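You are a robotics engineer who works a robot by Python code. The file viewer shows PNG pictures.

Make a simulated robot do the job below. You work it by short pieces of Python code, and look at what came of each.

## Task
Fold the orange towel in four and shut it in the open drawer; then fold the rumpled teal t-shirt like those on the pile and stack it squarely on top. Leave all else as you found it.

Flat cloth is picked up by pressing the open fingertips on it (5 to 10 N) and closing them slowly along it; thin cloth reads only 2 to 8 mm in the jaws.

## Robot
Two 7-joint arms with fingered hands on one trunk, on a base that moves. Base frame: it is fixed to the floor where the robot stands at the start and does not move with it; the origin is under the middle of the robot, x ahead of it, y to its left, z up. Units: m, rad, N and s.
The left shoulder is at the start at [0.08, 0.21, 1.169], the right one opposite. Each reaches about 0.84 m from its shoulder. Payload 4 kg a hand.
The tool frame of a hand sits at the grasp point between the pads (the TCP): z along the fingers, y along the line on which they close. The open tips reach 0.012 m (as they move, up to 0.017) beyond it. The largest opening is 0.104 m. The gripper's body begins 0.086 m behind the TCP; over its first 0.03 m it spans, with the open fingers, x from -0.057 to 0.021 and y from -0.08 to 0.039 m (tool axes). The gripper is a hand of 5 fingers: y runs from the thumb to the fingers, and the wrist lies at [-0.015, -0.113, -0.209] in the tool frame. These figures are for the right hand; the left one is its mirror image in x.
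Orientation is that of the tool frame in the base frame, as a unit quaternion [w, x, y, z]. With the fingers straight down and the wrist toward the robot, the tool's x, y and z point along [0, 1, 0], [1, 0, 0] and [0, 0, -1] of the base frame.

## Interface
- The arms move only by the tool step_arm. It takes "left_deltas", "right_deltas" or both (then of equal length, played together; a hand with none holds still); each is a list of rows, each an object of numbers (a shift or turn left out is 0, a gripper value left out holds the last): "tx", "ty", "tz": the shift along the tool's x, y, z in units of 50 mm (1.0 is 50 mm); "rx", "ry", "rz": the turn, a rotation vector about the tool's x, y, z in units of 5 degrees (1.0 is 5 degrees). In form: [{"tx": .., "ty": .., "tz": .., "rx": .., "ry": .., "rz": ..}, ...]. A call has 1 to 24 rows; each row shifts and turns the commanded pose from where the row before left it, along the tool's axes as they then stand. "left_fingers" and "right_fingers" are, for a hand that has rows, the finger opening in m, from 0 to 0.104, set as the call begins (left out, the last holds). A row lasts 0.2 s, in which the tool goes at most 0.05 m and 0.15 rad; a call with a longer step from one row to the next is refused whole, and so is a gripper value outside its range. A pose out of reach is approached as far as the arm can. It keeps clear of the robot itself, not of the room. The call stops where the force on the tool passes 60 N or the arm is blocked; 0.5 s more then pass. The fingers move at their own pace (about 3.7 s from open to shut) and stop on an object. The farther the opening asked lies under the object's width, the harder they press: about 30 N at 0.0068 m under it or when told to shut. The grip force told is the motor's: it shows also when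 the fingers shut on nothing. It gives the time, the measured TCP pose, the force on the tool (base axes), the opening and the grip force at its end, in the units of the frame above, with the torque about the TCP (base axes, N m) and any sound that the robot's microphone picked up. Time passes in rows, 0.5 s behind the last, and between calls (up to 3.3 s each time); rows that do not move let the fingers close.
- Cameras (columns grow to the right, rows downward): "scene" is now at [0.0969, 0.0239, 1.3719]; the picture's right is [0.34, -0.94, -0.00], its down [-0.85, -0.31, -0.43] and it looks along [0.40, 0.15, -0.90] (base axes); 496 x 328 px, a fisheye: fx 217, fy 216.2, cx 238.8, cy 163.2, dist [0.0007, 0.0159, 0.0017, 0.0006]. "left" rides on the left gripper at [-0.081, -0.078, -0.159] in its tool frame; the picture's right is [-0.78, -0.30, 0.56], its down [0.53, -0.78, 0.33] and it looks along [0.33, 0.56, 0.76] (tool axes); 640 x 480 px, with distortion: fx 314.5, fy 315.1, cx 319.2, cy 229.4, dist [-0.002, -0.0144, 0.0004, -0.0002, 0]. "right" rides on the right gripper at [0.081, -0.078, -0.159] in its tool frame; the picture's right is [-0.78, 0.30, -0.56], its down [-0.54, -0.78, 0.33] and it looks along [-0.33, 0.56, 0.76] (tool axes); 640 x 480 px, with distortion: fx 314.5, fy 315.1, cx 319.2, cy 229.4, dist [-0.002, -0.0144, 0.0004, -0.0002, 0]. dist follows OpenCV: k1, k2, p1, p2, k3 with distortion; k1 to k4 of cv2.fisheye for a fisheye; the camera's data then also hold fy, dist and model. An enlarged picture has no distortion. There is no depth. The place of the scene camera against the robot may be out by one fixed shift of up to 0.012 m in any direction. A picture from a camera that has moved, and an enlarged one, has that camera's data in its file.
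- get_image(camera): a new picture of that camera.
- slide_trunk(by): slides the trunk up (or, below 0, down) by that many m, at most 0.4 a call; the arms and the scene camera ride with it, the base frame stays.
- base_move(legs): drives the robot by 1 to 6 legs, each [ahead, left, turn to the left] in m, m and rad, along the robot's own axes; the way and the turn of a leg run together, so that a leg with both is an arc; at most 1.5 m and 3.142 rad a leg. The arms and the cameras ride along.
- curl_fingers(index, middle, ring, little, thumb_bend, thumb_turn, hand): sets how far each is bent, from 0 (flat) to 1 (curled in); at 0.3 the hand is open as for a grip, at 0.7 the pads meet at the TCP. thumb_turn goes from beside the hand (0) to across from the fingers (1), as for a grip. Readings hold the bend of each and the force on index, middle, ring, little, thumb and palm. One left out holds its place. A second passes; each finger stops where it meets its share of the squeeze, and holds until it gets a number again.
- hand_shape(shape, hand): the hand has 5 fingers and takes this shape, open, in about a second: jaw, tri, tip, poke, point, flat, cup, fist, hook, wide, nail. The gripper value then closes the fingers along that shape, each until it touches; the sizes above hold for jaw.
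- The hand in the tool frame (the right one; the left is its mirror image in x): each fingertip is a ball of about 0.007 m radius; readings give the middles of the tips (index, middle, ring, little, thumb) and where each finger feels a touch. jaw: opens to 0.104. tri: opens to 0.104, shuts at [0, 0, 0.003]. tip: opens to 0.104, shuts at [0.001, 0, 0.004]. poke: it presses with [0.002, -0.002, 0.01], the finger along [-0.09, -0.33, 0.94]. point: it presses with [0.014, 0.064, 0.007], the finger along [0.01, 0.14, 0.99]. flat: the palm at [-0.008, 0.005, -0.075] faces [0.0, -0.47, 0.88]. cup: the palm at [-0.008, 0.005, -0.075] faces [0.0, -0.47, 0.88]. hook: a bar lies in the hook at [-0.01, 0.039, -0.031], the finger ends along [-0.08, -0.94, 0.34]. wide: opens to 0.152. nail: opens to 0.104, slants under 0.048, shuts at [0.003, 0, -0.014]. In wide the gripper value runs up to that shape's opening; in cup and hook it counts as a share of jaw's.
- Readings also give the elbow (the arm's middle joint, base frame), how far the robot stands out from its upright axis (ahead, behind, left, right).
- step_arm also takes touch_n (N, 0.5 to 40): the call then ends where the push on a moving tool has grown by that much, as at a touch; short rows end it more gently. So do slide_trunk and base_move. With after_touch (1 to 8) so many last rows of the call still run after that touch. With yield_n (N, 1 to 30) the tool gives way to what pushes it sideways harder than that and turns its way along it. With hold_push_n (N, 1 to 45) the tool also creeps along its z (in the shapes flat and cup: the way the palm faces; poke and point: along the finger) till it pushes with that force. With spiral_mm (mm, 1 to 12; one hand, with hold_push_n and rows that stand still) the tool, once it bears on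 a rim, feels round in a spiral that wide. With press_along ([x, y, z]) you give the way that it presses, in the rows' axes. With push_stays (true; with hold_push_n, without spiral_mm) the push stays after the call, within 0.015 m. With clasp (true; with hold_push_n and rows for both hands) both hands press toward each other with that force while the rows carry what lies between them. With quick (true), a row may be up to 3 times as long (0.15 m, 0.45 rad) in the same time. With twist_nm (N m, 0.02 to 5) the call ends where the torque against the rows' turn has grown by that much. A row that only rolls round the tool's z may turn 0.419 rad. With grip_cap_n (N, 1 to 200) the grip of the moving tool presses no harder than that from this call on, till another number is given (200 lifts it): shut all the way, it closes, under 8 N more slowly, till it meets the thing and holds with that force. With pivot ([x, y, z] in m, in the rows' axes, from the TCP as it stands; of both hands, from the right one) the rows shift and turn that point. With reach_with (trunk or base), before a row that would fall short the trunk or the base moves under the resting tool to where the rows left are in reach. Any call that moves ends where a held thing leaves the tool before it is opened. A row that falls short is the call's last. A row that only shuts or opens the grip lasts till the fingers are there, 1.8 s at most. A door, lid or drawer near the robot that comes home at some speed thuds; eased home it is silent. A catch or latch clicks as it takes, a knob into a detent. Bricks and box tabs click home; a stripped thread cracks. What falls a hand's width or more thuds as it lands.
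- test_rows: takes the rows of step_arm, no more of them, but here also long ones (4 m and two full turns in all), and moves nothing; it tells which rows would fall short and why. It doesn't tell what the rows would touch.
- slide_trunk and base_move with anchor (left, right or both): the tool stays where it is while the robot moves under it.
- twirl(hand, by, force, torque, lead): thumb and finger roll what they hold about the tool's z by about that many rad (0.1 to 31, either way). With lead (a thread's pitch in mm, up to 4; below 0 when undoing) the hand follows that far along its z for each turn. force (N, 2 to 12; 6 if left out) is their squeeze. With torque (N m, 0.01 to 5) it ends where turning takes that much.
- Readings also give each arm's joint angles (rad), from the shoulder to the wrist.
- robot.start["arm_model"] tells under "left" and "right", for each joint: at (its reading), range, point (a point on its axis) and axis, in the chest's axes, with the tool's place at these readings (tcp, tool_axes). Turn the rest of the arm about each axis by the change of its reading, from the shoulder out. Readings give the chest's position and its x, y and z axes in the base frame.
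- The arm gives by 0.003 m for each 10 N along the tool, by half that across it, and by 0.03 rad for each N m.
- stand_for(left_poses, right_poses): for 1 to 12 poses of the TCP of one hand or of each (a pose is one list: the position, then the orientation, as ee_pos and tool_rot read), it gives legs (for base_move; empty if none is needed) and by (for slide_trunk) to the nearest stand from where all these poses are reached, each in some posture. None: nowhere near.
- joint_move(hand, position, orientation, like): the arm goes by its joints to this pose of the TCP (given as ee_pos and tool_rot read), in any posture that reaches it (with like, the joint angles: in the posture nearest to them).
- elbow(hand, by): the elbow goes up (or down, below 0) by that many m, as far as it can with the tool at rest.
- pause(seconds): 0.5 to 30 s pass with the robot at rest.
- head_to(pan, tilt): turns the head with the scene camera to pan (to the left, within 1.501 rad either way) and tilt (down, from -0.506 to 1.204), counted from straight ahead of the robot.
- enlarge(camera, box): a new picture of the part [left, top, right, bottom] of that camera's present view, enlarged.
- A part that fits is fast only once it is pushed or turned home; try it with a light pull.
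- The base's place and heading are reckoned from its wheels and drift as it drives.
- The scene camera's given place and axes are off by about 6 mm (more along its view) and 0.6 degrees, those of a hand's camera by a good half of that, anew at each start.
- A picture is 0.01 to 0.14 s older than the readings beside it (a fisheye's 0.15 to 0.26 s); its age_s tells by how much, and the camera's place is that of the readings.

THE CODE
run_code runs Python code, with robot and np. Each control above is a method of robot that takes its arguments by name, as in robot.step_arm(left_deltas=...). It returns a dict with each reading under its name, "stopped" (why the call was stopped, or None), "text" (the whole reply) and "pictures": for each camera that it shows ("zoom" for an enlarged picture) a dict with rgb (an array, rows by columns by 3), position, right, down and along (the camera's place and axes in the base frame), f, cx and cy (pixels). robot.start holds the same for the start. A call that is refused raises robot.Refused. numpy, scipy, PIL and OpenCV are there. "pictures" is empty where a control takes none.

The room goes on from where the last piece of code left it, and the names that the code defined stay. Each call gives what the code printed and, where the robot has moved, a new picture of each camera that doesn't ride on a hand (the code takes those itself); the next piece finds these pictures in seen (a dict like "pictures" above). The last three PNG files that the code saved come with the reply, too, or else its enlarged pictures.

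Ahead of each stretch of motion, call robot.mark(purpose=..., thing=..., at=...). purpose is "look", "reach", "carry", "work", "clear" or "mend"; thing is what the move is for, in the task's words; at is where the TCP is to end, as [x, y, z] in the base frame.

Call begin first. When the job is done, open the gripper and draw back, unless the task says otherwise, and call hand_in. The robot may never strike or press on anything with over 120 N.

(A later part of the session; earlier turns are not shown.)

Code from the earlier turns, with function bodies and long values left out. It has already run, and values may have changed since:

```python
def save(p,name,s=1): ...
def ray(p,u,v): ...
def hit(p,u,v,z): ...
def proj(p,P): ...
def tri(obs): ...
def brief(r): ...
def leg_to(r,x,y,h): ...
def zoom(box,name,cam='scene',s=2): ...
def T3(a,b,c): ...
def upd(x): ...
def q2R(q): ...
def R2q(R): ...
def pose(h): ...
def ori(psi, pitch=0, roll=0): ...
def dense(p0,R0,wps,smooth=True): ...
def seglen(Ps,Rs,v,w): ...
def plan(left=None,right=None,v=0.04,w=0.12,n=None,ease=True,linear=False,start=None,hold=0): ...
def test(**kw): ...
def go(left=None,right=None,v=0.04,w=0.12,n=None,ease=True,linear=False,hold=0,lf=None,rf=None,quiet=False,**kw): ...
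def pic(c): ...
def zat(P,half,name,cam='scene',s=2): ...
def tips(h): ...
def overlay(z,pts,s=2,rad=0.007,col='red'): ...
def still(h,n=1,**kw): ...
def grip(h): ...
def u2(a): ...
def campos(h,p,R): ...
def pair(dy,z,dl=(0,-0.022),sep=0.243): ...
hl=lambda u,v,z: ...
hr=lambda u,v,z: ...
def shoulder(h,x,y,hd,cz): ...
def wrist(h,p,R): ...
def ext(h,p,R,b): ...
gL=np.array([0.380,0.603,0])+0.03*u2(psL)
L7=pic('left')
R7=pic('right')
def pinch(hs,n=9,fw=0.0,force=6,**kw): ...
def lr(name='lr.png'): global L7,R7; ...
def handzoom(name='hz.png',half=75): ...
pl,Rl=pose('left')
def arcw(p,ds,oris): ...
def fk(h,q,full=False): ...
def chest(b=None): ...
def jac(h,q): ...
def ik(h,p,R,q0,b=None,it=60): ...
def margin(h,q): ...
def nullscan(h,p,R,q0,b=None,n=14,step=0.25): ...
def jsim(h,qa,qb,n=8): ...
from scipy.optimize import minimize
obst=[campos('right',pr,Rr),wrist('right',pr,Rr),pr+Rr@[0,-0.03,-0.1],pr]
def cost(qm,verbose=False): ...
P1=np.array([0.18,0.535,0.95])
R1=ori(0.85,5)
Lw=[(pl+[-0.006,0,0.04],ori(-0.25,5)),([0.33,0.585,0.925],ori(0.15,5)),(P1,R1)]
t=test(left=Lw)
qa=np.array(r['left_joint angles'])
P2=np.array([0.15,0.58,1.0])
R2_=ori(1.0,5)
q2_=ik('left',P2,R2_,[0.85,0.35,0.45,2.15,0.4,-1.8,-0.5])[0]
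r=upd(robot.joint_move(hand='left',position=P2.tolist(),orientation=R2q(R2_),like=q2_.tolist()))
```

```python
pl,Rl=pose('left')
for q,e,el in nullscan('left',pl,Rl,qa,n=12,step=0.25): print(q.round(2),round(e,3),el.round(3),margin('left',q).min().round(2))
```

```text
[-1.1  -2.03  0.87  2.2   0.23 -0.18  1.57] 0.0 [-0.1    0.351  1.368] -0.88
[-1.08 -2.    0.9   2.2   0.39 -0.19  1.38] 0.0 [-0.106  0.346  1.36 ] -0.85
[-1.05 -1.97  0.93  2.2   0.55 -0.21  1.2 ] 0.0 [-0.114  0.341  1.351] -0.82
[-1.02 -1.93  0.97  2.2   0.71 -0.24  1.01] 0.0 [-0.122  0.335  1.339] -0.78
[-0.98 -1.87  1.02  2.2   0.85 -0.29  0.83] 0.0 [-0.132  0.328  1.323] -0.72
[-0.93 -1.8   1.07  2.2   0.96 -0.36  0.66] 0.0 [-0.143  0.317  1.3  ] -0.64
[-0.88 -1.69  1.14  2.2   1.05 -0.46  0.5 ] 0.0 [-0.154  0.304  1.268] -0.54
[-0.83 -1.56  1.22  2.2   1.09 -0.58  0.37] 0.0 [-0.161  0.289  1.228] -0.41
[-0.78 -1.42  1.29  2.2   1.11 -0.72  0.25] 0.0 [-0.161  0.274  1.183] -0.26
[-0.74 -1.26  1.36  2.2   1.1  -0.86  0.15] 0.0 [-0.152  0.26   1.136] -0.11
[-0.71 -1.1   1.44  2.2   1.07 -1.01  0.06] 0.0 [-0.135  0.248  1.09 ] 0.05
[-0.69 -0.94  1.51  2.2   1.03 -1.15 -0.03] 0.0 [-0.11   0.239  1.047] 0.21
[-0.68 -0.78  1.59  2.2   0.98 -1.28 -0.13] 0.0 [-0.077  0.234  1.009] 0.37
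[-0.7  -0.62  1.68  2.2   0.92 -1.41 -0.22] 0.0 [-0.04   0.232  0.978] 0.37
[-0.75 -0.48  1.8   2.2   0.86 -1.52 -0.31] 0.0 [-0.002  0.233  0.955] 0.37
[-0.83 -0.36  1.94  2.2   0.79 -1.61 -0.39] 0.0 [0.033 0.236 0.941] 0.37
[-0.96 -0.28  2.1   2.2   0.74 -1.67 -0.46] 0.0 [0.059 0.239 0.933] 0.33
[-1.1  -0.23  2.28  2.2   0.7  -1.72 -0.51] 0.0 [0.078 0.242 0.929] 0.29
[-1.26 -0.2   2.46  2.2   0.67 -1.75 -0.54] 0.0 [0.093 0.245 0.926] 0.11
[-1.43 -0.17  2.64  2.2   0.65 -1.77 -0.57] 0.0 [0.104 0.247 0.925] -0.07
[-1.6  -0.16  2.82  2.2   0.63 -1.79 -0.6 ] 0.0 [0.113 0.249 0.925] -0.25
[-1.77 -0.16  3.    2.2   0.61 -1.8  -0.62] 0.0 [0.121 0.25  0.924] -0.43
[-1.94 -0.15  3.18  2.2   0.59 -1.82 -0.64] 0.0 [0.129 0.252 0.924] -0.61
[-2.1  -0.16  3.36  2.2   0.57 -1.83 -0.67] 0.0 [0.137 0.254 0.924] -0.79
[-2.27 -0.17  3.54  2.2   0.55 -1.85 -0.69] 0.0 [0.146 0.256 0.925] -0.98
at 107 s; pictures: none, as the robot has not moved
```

```python
cp,cR=chest()
def tcpq(q): P_,R_=fk('left',q); return cp+cR@P_,cR@R_
qe=ik('left',[0.22,0.59,0.95],ori(0.8,8),[0.95,0.38,0.1,2.0,0.5,-1.75,-0.55])[0]; print(qe.round(2),margin('left',qe).min())
def cost2(qm):
    c=0
    for q0,q1 in((qa,qm),(qm,qe)):
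        ps=[tcpq(q0+(q1-q0)*s) for s in np.linspace(0,1,7)]
        zl=min(ps[0][0][2],ps[-1][0][2])
        for i,(p,R) in enumerate(ps):
            c+=30*max(0,0.92-p[2])+30*max(0,zl-0.025-p[2])
            if i: c+=np.linalg.norm(p-ps[i-1][0])
            c+=20*max(0,0.14-np.linalg.norm(campos('left',p,R)-obst[1]))+20*max(0,0.13-np.linalg.norm(p-obst[0]))
        c+=0.02*np.linalg.norm(q1-q0)
    return c+10*np.maximum(0,0.15-margin('left',qm)).sum()
res=minimize(cost2,np.array([-0.3,-0.15,1.6,2.35,0.6,-1.75,-0.45]),method='Nelder-Mead',options=dict(maxfev=3000)); qm=res.x; print(res.fun,qm.round(2))
jsim('left',qa,qm,4); jsim('left',qm,qe,4)
```

```text
[ 0.99  0.27  0.13  2.02  0.54 -1.7  -0.64] 0.30594037187419887
0.16661910822869652 [-0.42  0.12  1.74  2.26  0.61 -1.66 -1.2 ]
   0.0 tcp [0.181 0.534 0.952] cam [0.18 0.41 1.1 ] wr [0.08 0.45 1.15] el [-0.08  0.23  1.01]
   0.25 tcp [0.179 0.538 0.949] cam [0.17 0.4  1.09] wr [0.08 0.44 1.14] el [-0.02  0.22  0.97]
   0.5 tcp [0.178 0.541 0.947] cam [0.17 0.39 1.07] wr [0.08 0.43 1.13] el [0.04 0.21 0.94]
   0.75 tcp [0.179 0.543 0.947] cam [0.17 0.39 1.06] wr [0.08 0.42 1.13] el [0.11 0.2  0.93]
   1.0 tcp [0.182 0.544 0.948] cam [0.17 0.38 1.05] wr [0.08 0.42 1.13] el [0.17 0.21 0.93]
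   0.0 tcp [0.182 0.544 0.948] cam [0.17 0.38 1.05] wr [0.08 0.42 1.13] el [0.17 0.21 0.93]
   0.25 tcp [0.207 0.554 0.949] cam [0.18 0.4  1.07] wr [0.09 0.44 1.12] el [0.18 0.23 0.93]
   0.5 tcp [0.223 0.568 0.954] cam [0.2  0.42 1.08] wr [0.1  0.46 1.13] el [0.18 0.25 0.93]
   0.75 tcp [0.228 0.581 0.956] cam [0.21 0.44 1.09] wr [0.11 0.48 1.14] el [0.16 0.27 0.93]
   1.0 tcp [0.22 0.59 0.95] cam [0.21 0.46 1.1 ] wr [0.11 0.5  1.14] el [0.14 0.29 0.93]
at 107 s; pictures: none, as the robot has not moved
```

```python
robot.mark(purpose='mend',thing='orange towel',at=[0.22,0.59,0.95])
for q in (qm,qe):
    p,R=tcpq(q)
    r=upd(robot.joint_move(hand='left',position=p.tolist(),orientation=R2q(R),like=q.tolist())); brief(r); print(r['left_joint angles'],r['left_elbow'])
lr()
print(hr(1167,90,.815),hr(1170,140,.80),hr(1215,228,.80),hr(1275,320,.80))
gL=np.array([0.386,0.600,0])+0.031*u2(-0.30); gL[2]=0.85
Lw=[([0.34,0.61,0.91],ori(0.1,5)),(gL,ori(-0.3,5))]
t=test(left=Lw+[(gL-[0,0,0.04],ori(-0.3,5))])
```

```text
{'t': 109.5, 'stopped': None, 'left_ee_pos': [0.1818, 0.5436, 0.949], 'left_ft_force': [-1.1, -0.2, -0.5], 'left_opening': 0.0497, 'right_ee_pos': [0.4207, 0.4446, 0.8184], 'right_ft_force': [-1.3, -0.2, 1.7], 'right_opening': 0.0, 'robot x, y, heading': [0.1769, 0.0057, 0.555]}
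[-0.401, 0.117, 1.737, 2.258, 0.616, -1.665, -1.197] [0.175, 0.211, 0.927]
{'t': 112.6, 'stopped': None, 'left_ee_pos': [0.2196, 0.59, 0.9505], 'left_ft_force': [-0.8, -0.7, -0.1], 'left_opening': 0.0497, 'right_ee_pos': [0.4207, 0.4447, 0.8183], 'right_ft_force': [-1.3, -0.1, 2.3], 'right_opening': 0.0, 'robot x, y, heading': [0.1769, 0.0057, 0.555]}
[0.974, 0.272, 0.152, 2.025, 0.545, -1.71, -0.642] [0.14, 0.287, 0.93]
[0.394 0.614 0.815] [0.393 0.603 0.8  ] [0.391 0.56  0.8  ] [0.393 0.516 0.8  ]
12 rows: every row is in reach
left fingertips at the last pose, as now bent (base frame): [[0.445, 0.575, 0.808], [0.45, 0.592, 0.808], [0.455, 0.608, 0.812], [0.46, 0.622, 0.824], [0.385, 0.6, 0.804]]
at 113 s; pictures: scene, lr.png
```

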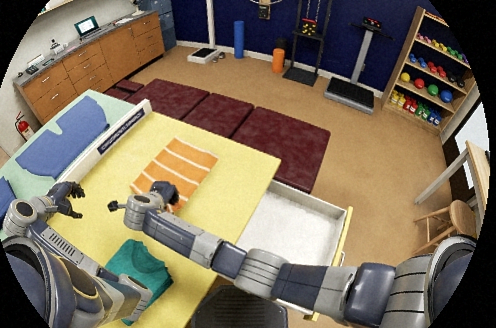

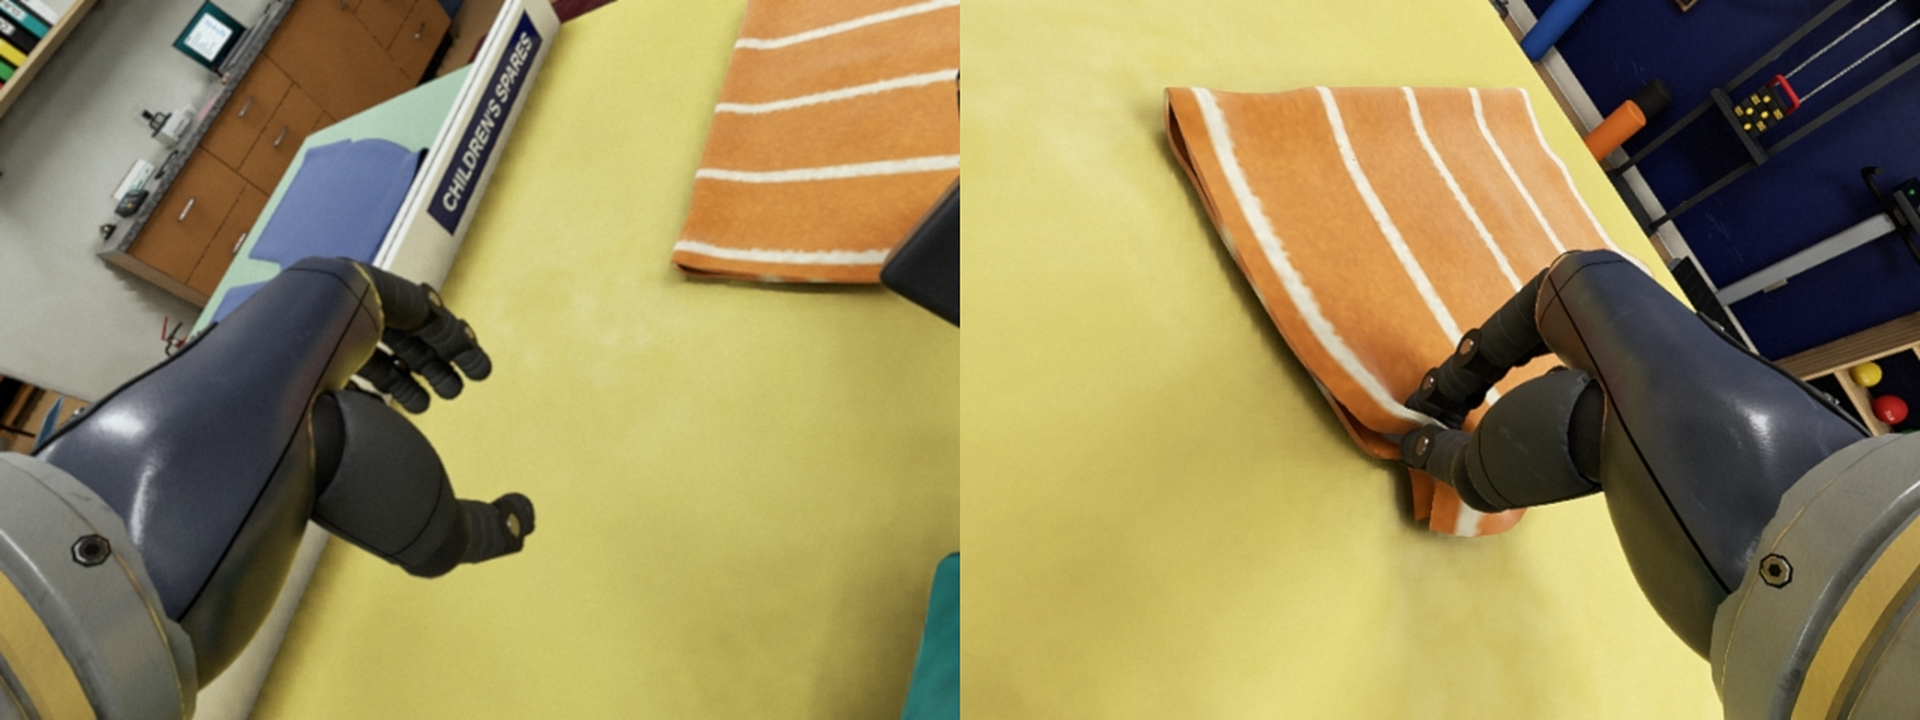

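```python
gL=np.array([0.378,0.593,0])+0.032*u2(-0.30); gL[2]=0.83
robot.mark(purpose='mend',thing='orange towel',at=[0.409,0.584,0.816])
r=go(left=[([0.33,0.60,0.905],ori(0.1,5)),(gL+[0,0,0.025],ori(-0.3,4)),(gL,ori(-0.3,4))])
r=go(left=[(gL-[0,0,0.025],ori(-0.3,4))],v=0.006,ease=False,touch_n=5); print(tips('left').round(4))
handzoom('hz0.png')
r=still('left',1,left_fingers=0.0,hold_push_n=6); grip('left')
handzoom(); a=zat(pose('left')[0],45,'z2.png','right',1.4)
```

```text
{'t': 115.5, 'stopped': None, 'left_ee_pos': [0.4092, 0.5832, 0.8299], 'left_ft_force': [-2.2, -1.2, 0.8], 'left_opening': 0.0497, 'right_ee_pos': [0.4207, 0.4446, 0.8184], 'right_ft_force': [-1.3, 0.1, 2.0], 'right_opening': 0.0, 'robot x, y, heading': [0.1769, 0.0057, 0.555]}
  > left joints allow a turn about the tool's z of: [1.745, -1.222]
left err [ 0.0006 -0.0003 -0.0001] roterr 0.4 rows 12
{'t': 117.0, 'stopped': "stopped in row 5 (left hand): the force on the tool changed by as much as was asked; the commanded pose now lies on the row's line, as far along as the tool got", 'left_ee_pos': [0.409, 0.5828, 0.8148], 'left_ft_force': [-0.5, 0.0, 1.8], 'left_opening': 0.0495, 'right_ee_pos': [0.4207, 0.4444, 0.8191], 'right_ft_force': [-0.6, -0.9, 2.1], 'right_opening': 0.0, 'robot x, y, heading': [0.1769, 0.0057, 0.555]}
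  > left joints allow a turn about the tool's z of: [1.745, -1.396]
  > stopped in row 5 (left hand): the force on the tool changed by as much as was asked; the commanded pose now lies on the row's line, as far along as the tool got
left err [ 0.0004 -0.0007  0.0098] roterr 0.4 rows 5
[[0.4378 0.5678 0.8135]
 [0.443  0.5834 0.8133]
 [0.4475 0.6002 0.818 ]
 [0.4523 0.6136 0.8291]
 [0.3776 0.5929 0.8095]]
{'t': 119.5, 'stopped': None, 'left_ee_pos': [0.4092, 0.5828, 0.8162], 'left_ft_force': [0.3, -1.2, 4.6], 'left_opening': 0.0, 'right_ee_pos': [0.4206, 0.4446, 0.8193], 'right_ft_force': [-1.1, -0.6, 2.0], 'right_opening': 0.0, 'robot x, y, heading': [0.1769, 0.0057, 0.555]}
  > left joints allow a turn about the tool's z of: [1.745, -1.396]
left open 0.0 force 30.0 [0.0, 0.1, 0.0, 0.1, 0.0, 0.1] tips [[-0.0065, 0.0087, 0.0049], [0.0101, 0.0077, 0.0039], [0.0285, 0.0014, 0.0009], [0.0425, 0.0031, -0.0113], [-0.0021, -0.0096, 0.0026]]
at 120 s; pictures: scene, hz0.png, hz.png, z2.png
```

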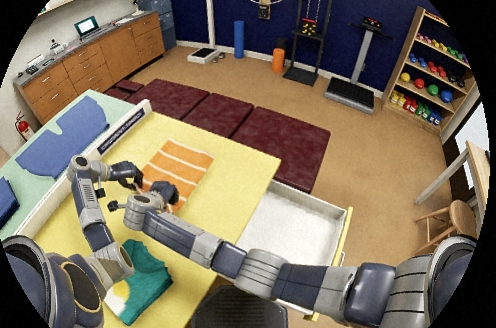

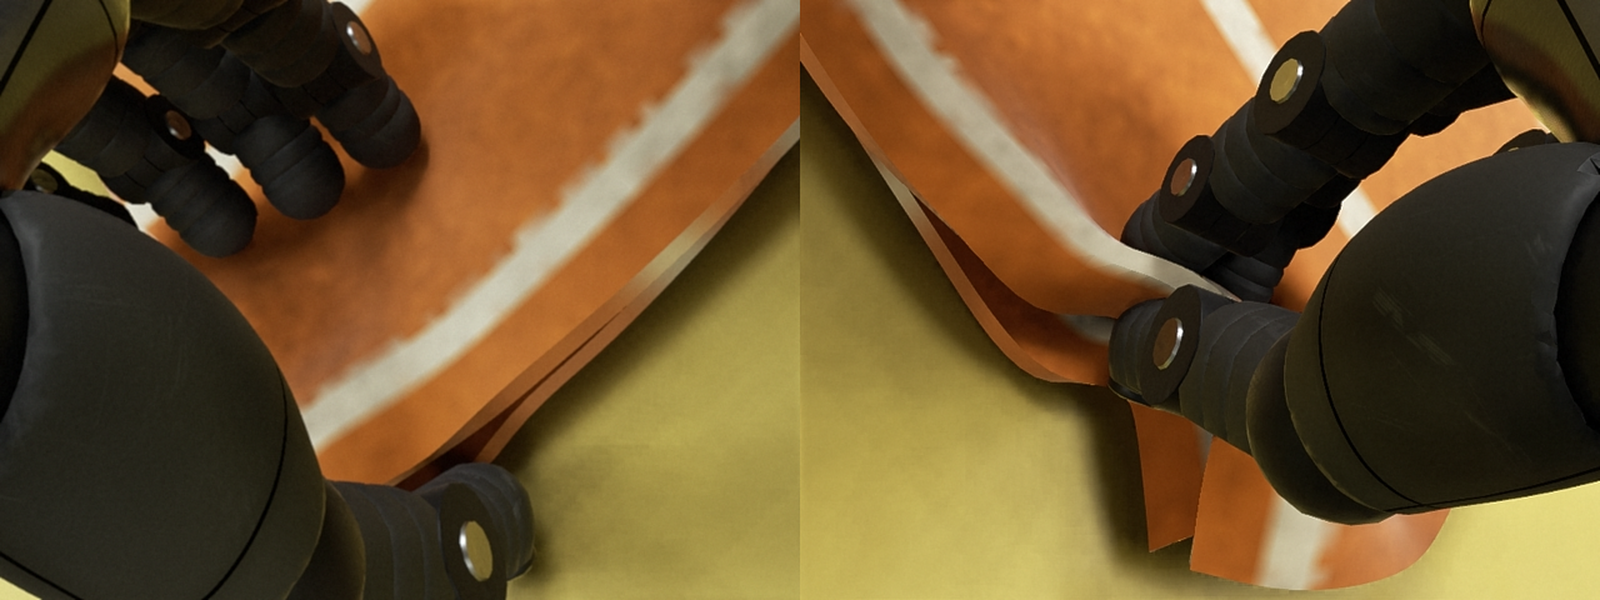

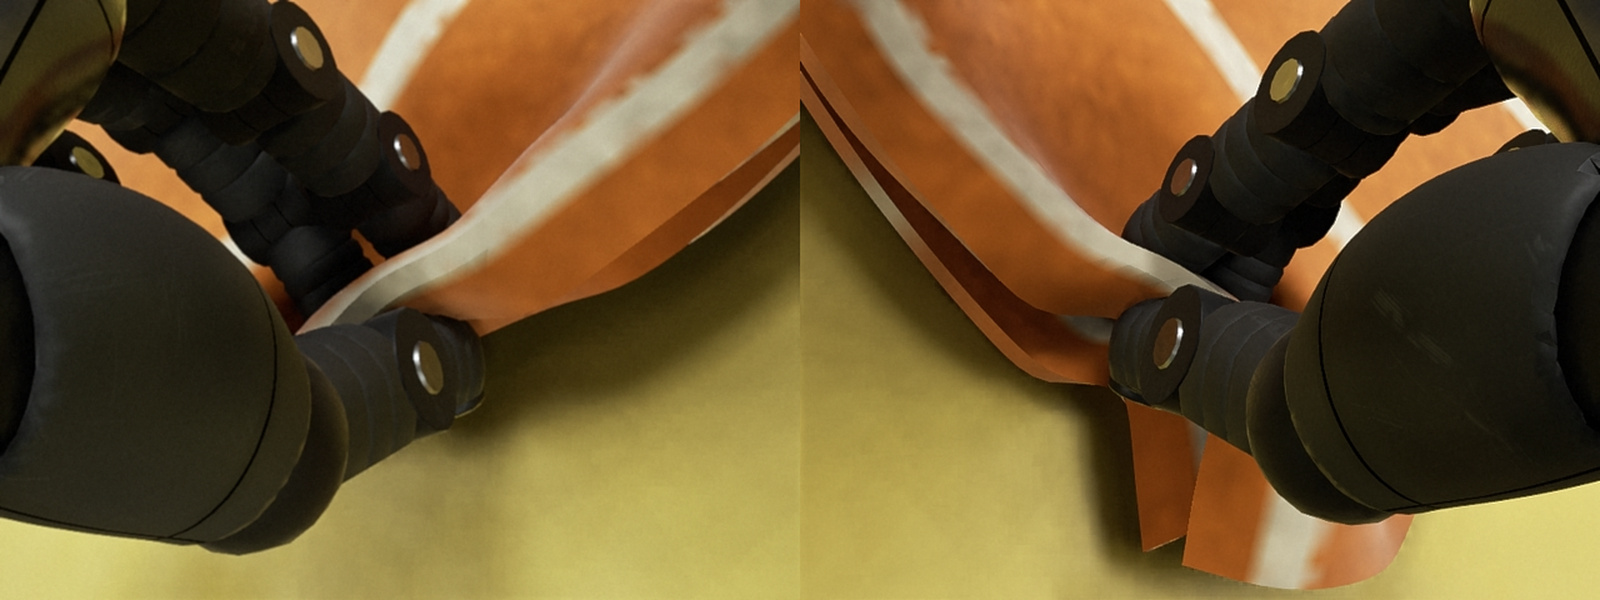

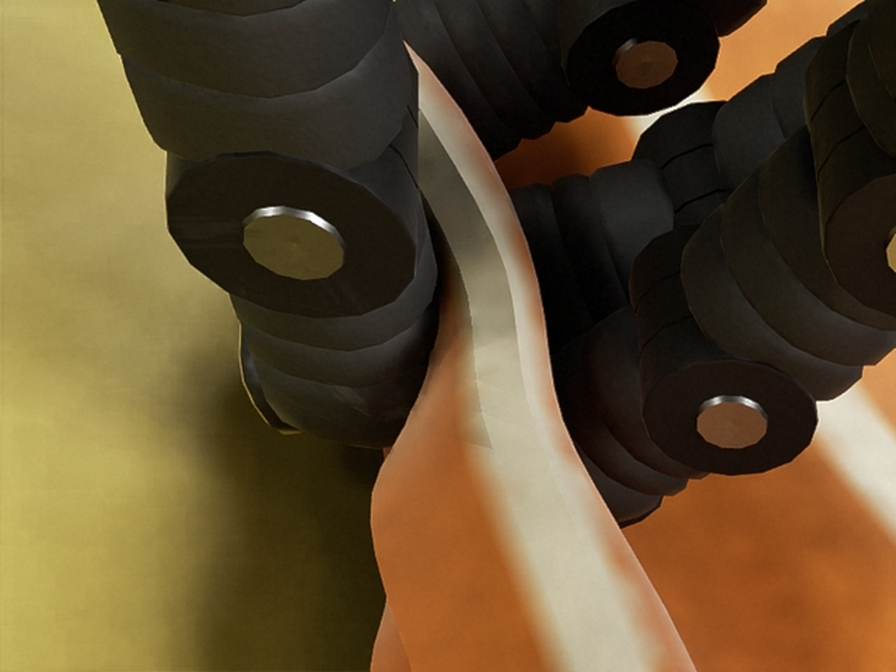

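```python
Zt=zat([0.58,0.52,0.81],45,'z3.png')
pl,Rl=pose('left');pr,Rr=pose('right')
ex=u2(0.08)
ds=[(0.012,0.035),(0.05,0.08),(0.115,0.10),(0.18,0.085),(0.225,0.05)]
Lw=arcw(pl,ds,[ori(-0.3,4),ori(-0.28,4),ori(-0.25,5),ori(-0.22,6),ori(-0.2,7)])
Rw=arcw(pr+[0,0,-0.002],ds,[ori(0.58,5),ori(0.58,5),ori(0.58,5),ori(0.58,6),ori(0.58,7)])
t=test(left=Lw+[(Lw[-1][0]+[0.025,0,-0.03],ori(-0.15,10))],right=Rw+[(Rw[-1][0]+[0.025,0,-0.03],ori(0.58,10))],v=0.025)
```

```text
15 rows: every row is in reach
left fingertips at the last pose, as now bent (base frame): [[0.665, 0.593, 0.829], [0.668, 0.61, 0.83], [0.664, 0.629, 0.832], [0.665, 0.643, 0.845], [0.648, 0.601, 0.828]]
right fingertips at the last pose, as now bent (base frame): [[0.671, 0.471, 0.832], [0.678, 0.46, 0.832], [0.685, 0.439, 0.836], [0.693, 0.426, 0.849], [0.66, 0.458, 0.831]]
at 120 s; pictures: scene, z3.png
```

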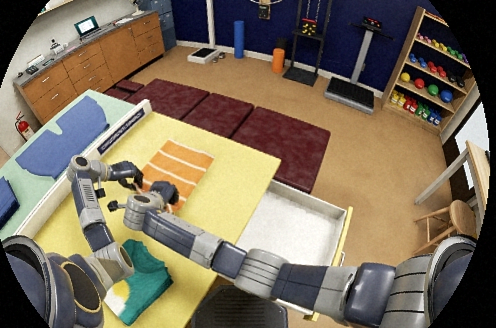

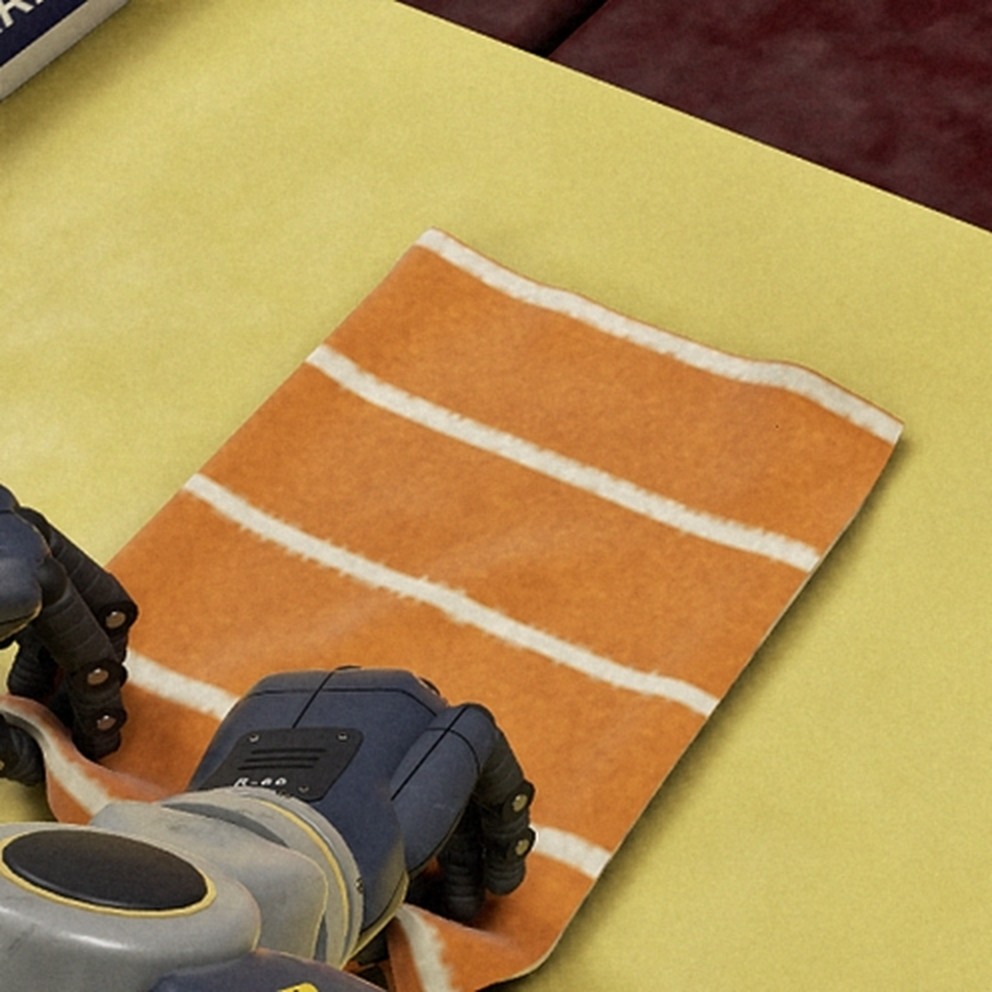

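```python
FR=hit(Zt,433/2,227/2,.815);NR=hit(Zt,903/2,425/2,.808);F3=hit(Zt,188/2,481/2,.815);N3=hit(Zt,714/2,708/2,.808)
print(FR.round(3),NR.round(3),F3.round(3),N3.round(3))
ex=(FR-F3+NR-N3);ex[2]=0;ex/=np.linalg.norm(ex);print(np.arctan2(ex[1],ex[0]))
ds=[(0.012,0.032),(0.048,0.07),(0.105,0.088),(0.165,0.075),(0.205,0.05)]
Lw=arcw(pl,ds,[ori(-0.3,4),ori(-0.28,3),ori(-0.25,2),ori(-0.22,1),ori(-0.2,0)])
Rw=arcw(pr+[0,0,-0.002],ds,[ori(0.58,4),ori(0.58,3),ori(0.58,2),ori(0.58,1),ori(0.58,0)])
t=test(left=Lw,right=Rw,v=0.022)
if 'every row is in reach' in t['text']:
    robot.mark(purpose='work',thing='orange towel',at=Rw[-1][0].round(3).tolist())
    r=go(left=Lw,right=Rw,v=0.022)
    lr(); Zt=zat([0.6,0.52,0.81],45,'z3.png')
```

```text
[0.661 0.65  0.815] [0.681 0.426 0.808] [0.513 0.634 0.815] [0.541 0.406 0.808]
0.12197955571772723
14 rows: every row is in reach
left fingertips at the last pose, as now bent (base frame): [[0.618, 0.6, 0.857], [0.622, 0.616, 0.858], [0.62, 0.635, 0.861], [0.623, 0.649, 0.874], [0.602, 0.608, 0.86]]
right fingertips at the last pose, as now bent (base frame): [[0.624, 0.478, 0.862], [0.631, 0.467, 0.862], [0.639, 0.446, 0.866], [0.649, 0.434, 0.879], [0.614, 0.465, 0.863]]
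{'t': 122.9, 'stopped': None, 'left_ee_pos': [0.613, 0.6084, 0.8624], 'left_ft_force': [-2.6, 0.2, 1.2], 'left_opening': 0.0, 'right_ee_pos': [0.6243, 0.4702, 0.8664], 'right_ft_force': [-2.8, -1.1, 0.1], 'right_opening': 0.0, 'robot x, y, heading': [0.1769, 0.0057, 0.555]}
  > left joints allow a turn about the tool's z of: [0.175, -1.571]
  > right joints allow a turn about the tool's z of: [0.349, -1.222]
left err [ 0.0003  0.0007 -0.0038] roterr 0.3 rows 14
right err [ 0.0002  0.0007 -0.0009] roterr 0.1 rows 14
at 123 s; pictures: scene, lr.png, z3.png
```

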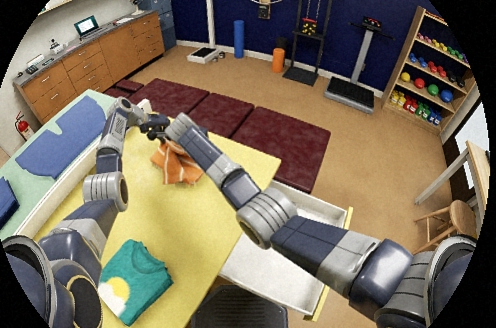

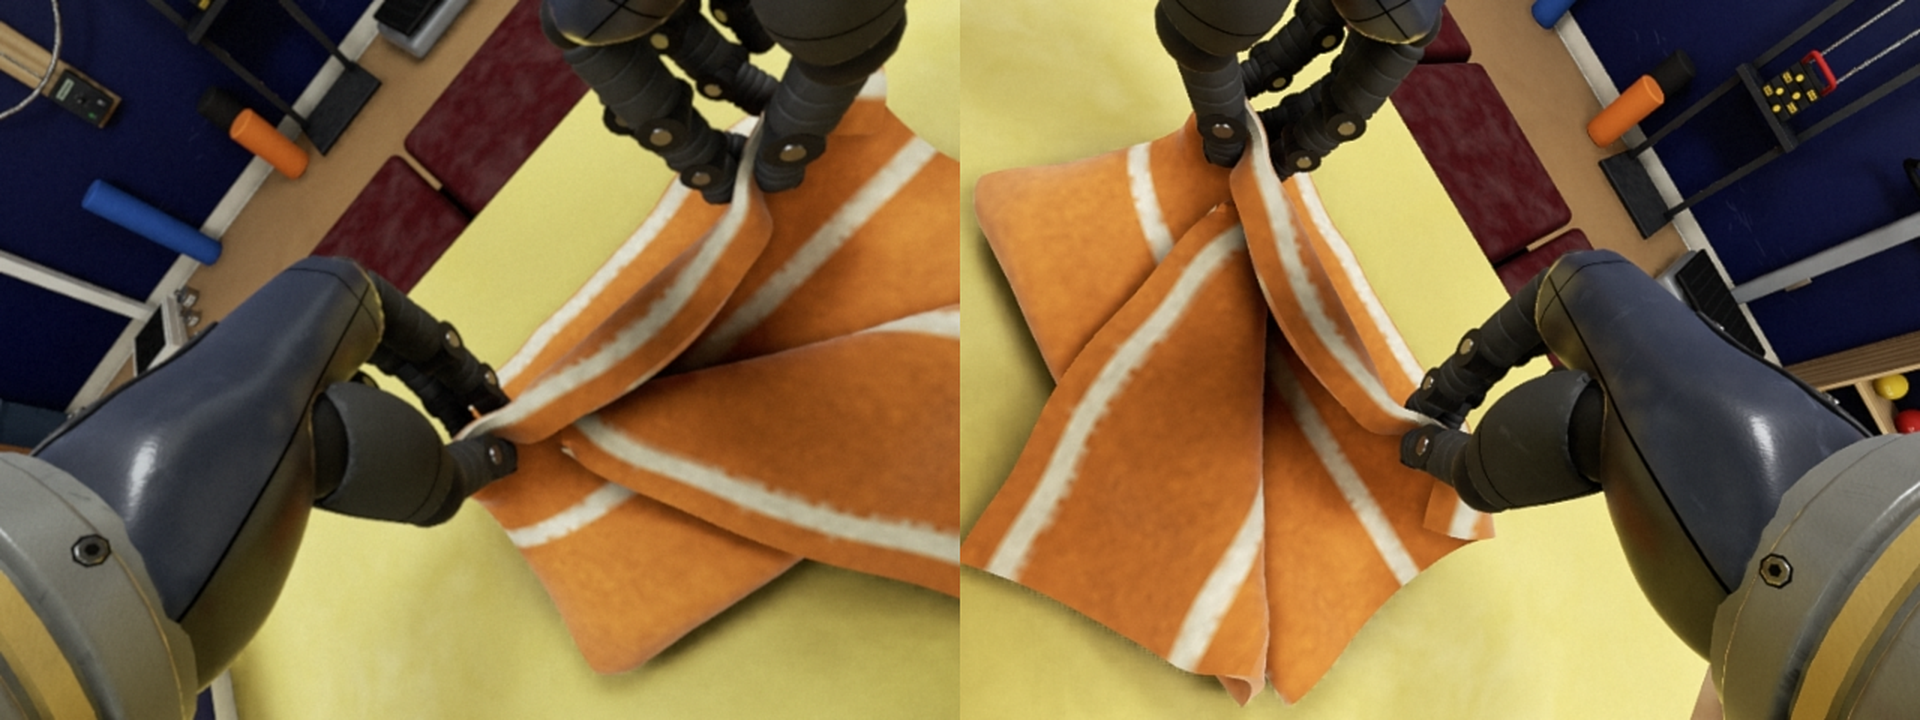

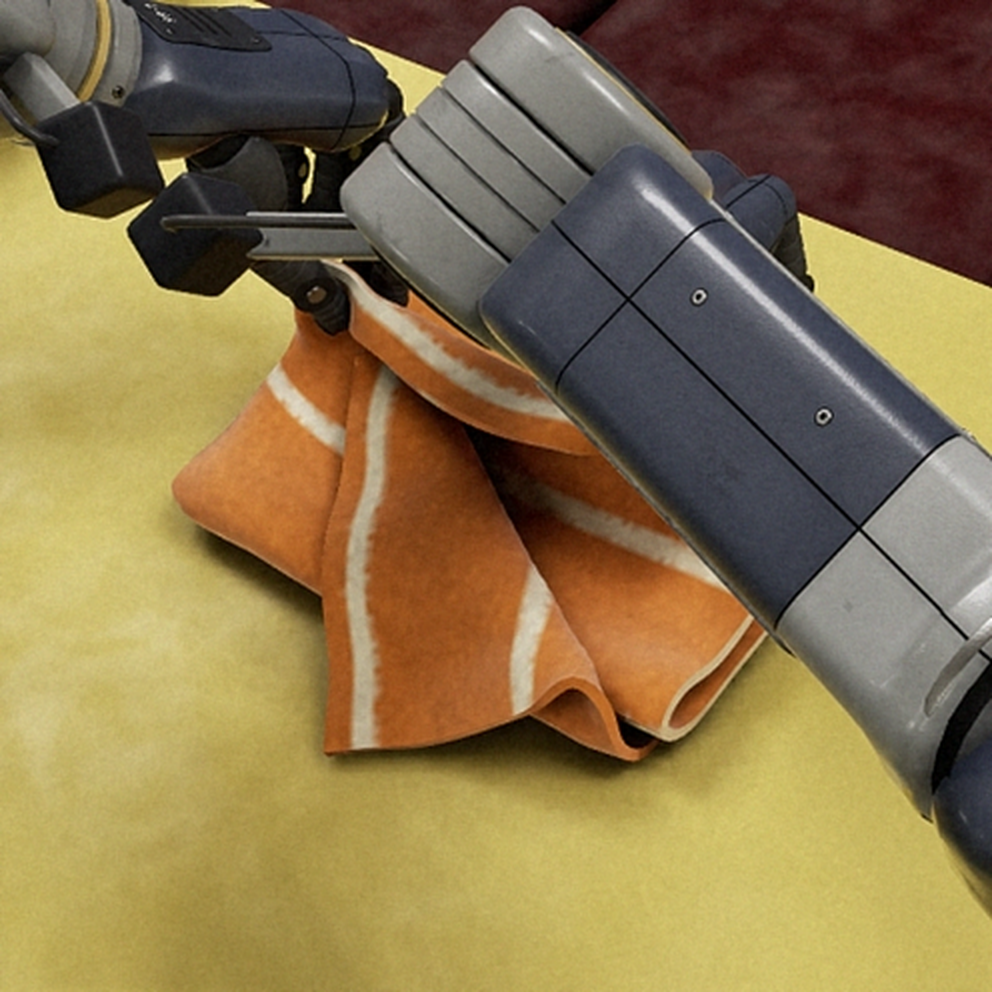

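```python
print('right edge',hl(682,176,.812),hl(497,365,.81),hr(1308,170,.812),hr(1425,385,.81),hr(1496,540,.808))
print('far fold',tri([(L7,600/1.5,670/1.5),(R7,(977-960)/1.5,195/1.5)]), 'near fold',tri([(R7,(1290-960)/1.5,704/1.5),(Zt,668/2,738/2)]))
print('s4 far',tri([(L7,512/1.5,541/1.5),(R7,(1138-960)/1.5,144/1.5)]),'s4 near',tri([(L7,928/1.5,143/1.5),(R7,(1409-960)/1.5,578/1.5)]))
print('stray',hit(Zt,328/2,753/2,.803).round(3),hr(1005,573,.803),hr(1180,665,.803))
```

```text
right edge [0.675 0.467 0.812] [0.67  0.603 0.81 ] [0.673 0.624 0.812] [0.673 0.485 0.81 ] [0.666 0.392 0.808]
far fold (array([0.53021339, 0.64613634, 0.79362998]), [0.0012, 0.0012]) near fold (array([0.54142957, 0.41013735, 0.81712996]), [0.0004, 0.0004])
s4 far (array([0.58532898, 0.63657804, 0.82951552]), [0.0019, 0.0019]) s4 near (array([0.59646932, 0.42165639, 0.83560456]), [0.0015, 0.0015])
stray [0.479 0.515 0.803] [0.49  0.503 0.803] [0.519 0.443 0.803]
at 123 s; pictures: none, as the robot has not moved
```

```python
Lw=[([0.632,0.610,0.838],ori(-0.15,2))];Rw=[([0.642,0.470,0.836],ori(0.5,0))]
Lw2=[([0.655,0.612,0.845],ori(-0.1,14)),([0.665,0.615,0.885],ori(-0.05,20)),([0.56,0.66,0.95],ori(0.1,15))]
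Rw2=[([0.665,0.472,0.843],ori(0.5,12)),([0.675,0.47,0.885],ori(0.55,16)),([0.58,0.43,0.94],ori(0.7,10))]
t=test(left=Lw+Lw2,right=Rw+Rw2,v=0.025)
if 'every row is in reach' in t['text']:
    robot.mark(purpose='work',thing='orange towel',at=Rw[0][0])
    r=go(left=Lw,right=Rw,v=0.015)
    robot.mark(purpose='clear',thing='orange towel',at=Rw2[-1][0])
    r=still(['left','right'],1,left_fingers=0.045,right_fingers=0.045)
    handzoom()
    r=go(left=Lw2,right=Rw2,v=0.028)
    lr(); Zt=zat([0.58,0.52,0.81],45,'z3.png')
```

```text
12 rows: every row is in reach
left fingertips at the last pose, as now bent (base frame): [[0.569, 0.653, 0.947], [0.567, 0.67, 0.948], [0.558, 0.688, 0.95], [0.555, 0.701, 0.963], [0.551, 0.658, 0.945]]
right fingertips at the last pose, as now bent (base frame): [[0.58, 0.438, 0.936], [0.588, 0.428, 0.936], [0.598, 0.407, 0.939], [0.607, 0.396, 0.952], [0.571, 0.424, 0.934]]
{'t': 125.0, 'stopped': None, 'left_ee_pos': [0.6308, 0.6098, 0.8379], 'left_ft_force': [-1.6, -0.8, 1.4], 'left_opening': 0.0, 'right_ee_pos': [0.6412, 0.4689, 0.8359], 'right_ft_force': [-0.4, -0.2, -0.1], 'right_opening': 0.0, 'robot x, y, heading': [0.1769, 0.0057, 0.555]}
  > left joints allow a turn about the tool's z of: [0.0, -1.396]
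  > right joints allow a turn about the tool's z of: [0.0, -1.047]
left err [-0.0012 -0.0002 -0.0001] roterr 0.4 rows 4
right err [-0.0008 -0.0011 -0.0001] roterr 0.4 rows 4
{'t': 126.2, 'stopped': None, 'left_ee_pos': [0.6309, 0.6101, 0.838], 'left_ft_force': [-1.7, -0.3, 1.1], 'left_opening': 0.0458, 'right_ee_pos': [0.6413, 0.4692, 0.8362], 'right_ft_force': [-0.3, -0.8, -0.2], 'right_opening': 0.0453, 'robot x, y, heading': [0.1769, 0.0057, 0.555]}
  > left joints allow a turn about the tool's z of: [0.0, -1.396]
  > right joints allow a turn about the tool's z of: [0.0, -1.047]
{'t': 129.6, 'stopped': None, 'left_ee_pos': [0.5597, 0.6598, 0.9506], 'left_ft_force': [-1.8, 0.2, -1.2], 'left_opening': 0.0458, 'right_ee_pos': [0.5805, 0.4298, 0.9401], 'right_ft_force': [-1.1, -0.8, 1.1], 'right_opening': 0.0453, 'robot x, y, heading': [0.1769, 0.0057, 0.555]}
  > left joints allow a turn about the tool's z of: [0.698, -2.618]
  > right joints allow a turn about the tool's z of: [1.222, -2.094]
left err [-0.0003 -0.0002  0.0006] roterr 0.4 rows 10
right err [ 0.0005 -0.0002  0.0001] roterr 0.2 rows 10
at 130 s; pictures: scene, hz.png, lr.png, z3.png
```

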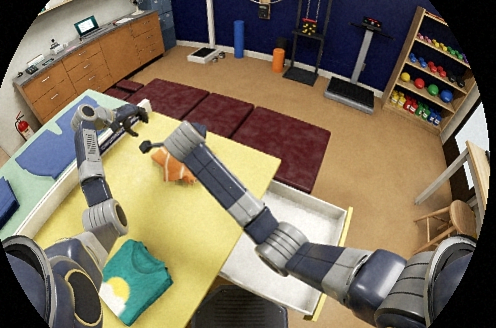

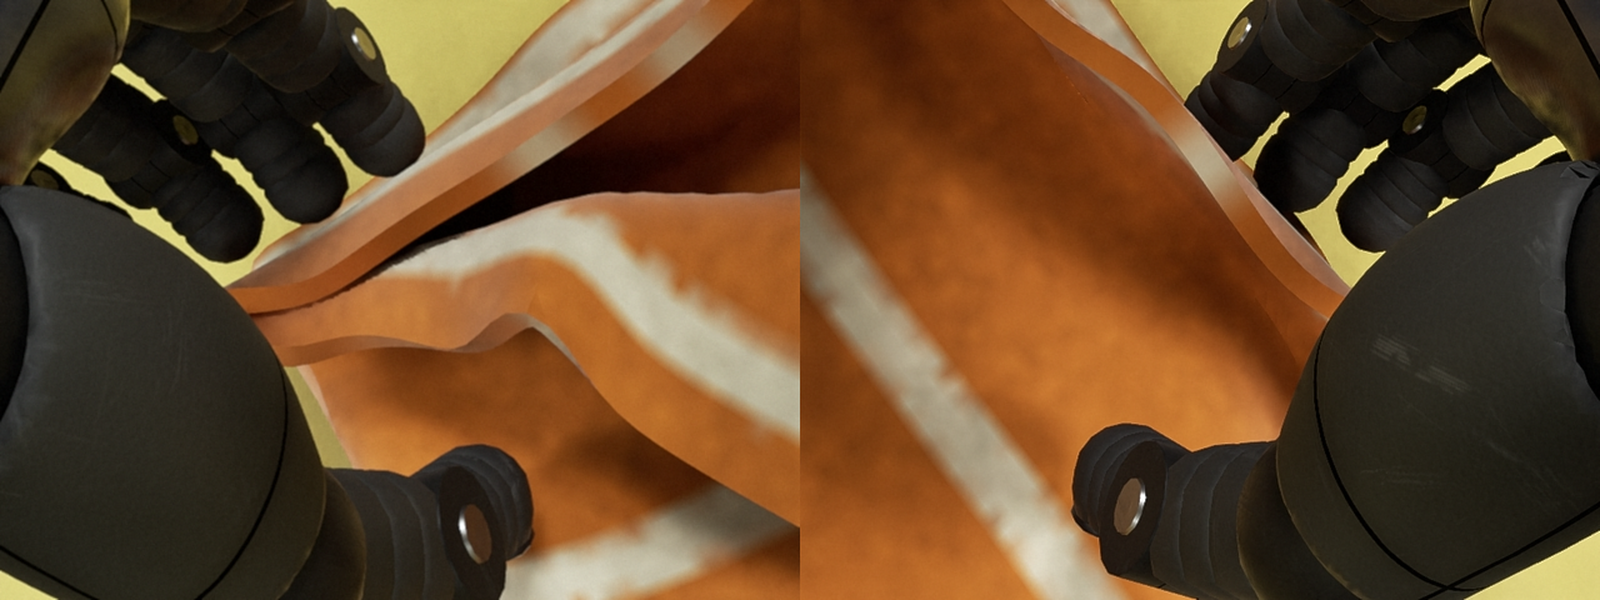

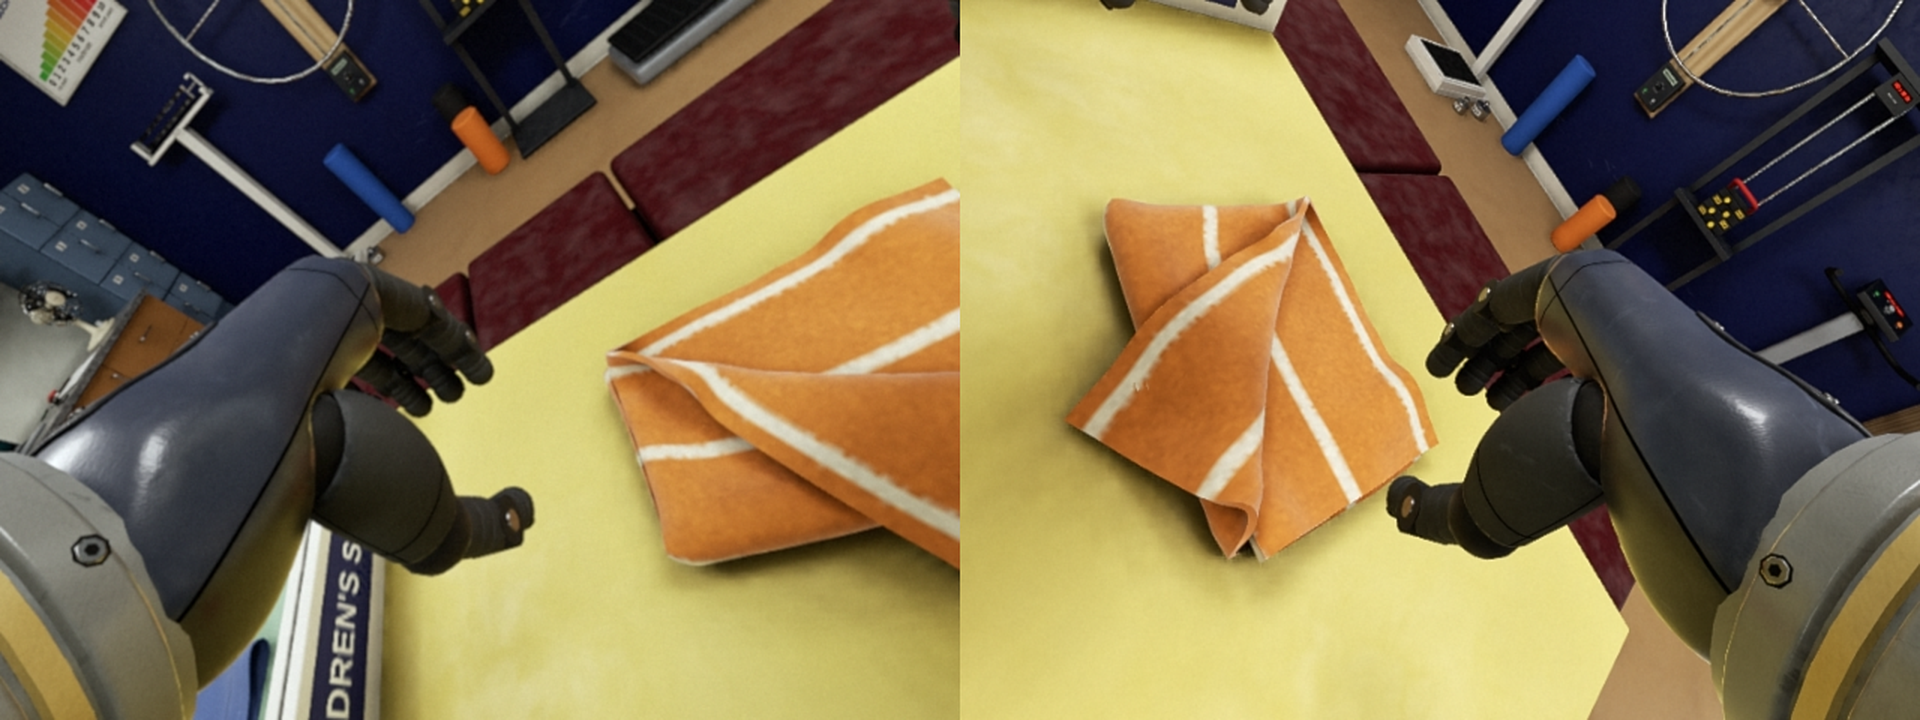

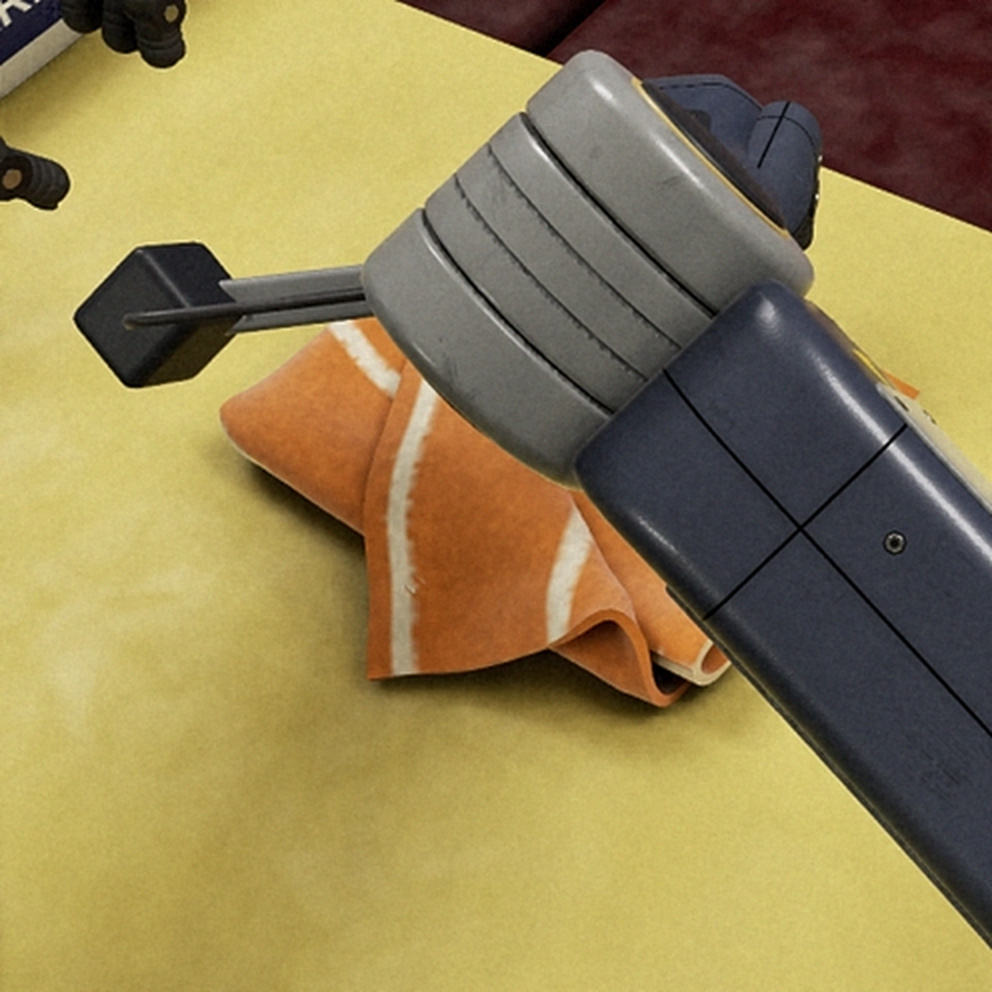

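```python
C,e=tri([(R7,(1066-960)/1.5,421/1.5),(Zt,368/2,679/2)]); print(C.round(4),e, hr(1066,421,.803),hit(Zt,368/2,679/2,.803).round(3))
print('s4 end',tri([(R7,(1206-960)/1.5,498/1.5),(Zt,555/2,640/2)]))
print('cross',tri([(R7,(1137-960)/1.5,332/1.5),(Zt,364/2,533/2)]))
print('NR',hr(1438,441,.812),hr(1425,452,.816),'FR',tri([(R7,(1308-960)/1.5,200/1.5),(L7,608/1.5,353/1.5)]))
print('near spine',tri([(R7,(1232-960)/1.5,557/1.5),(Zt,662/2,706/2)]))
```

```text
[0.4897 0.5212 0.8028] [0.0013, 0.0013] [0.491 0.521 0.803] [0.488 0.522 0.803]
s4 end (array([0.52375081, 0.45400048, 0.83811929]), [0.0014, 0.0014])
cross (array([0.52711203, 0.55082286, 0.82668978]), [0.0012, 0.0012])
NR [0.698 0.427 0.812] [0.678 0.424 0.816] FR (array([0.66851993, 0.63242842, 0.83714108]), [0.0014, 0.0014])
near spine (array([0.53535747, 0.42427355, 0.80492601]), [0.0011, 0.0011])
at 130 s; pictures: none, as the robot has not moved
```

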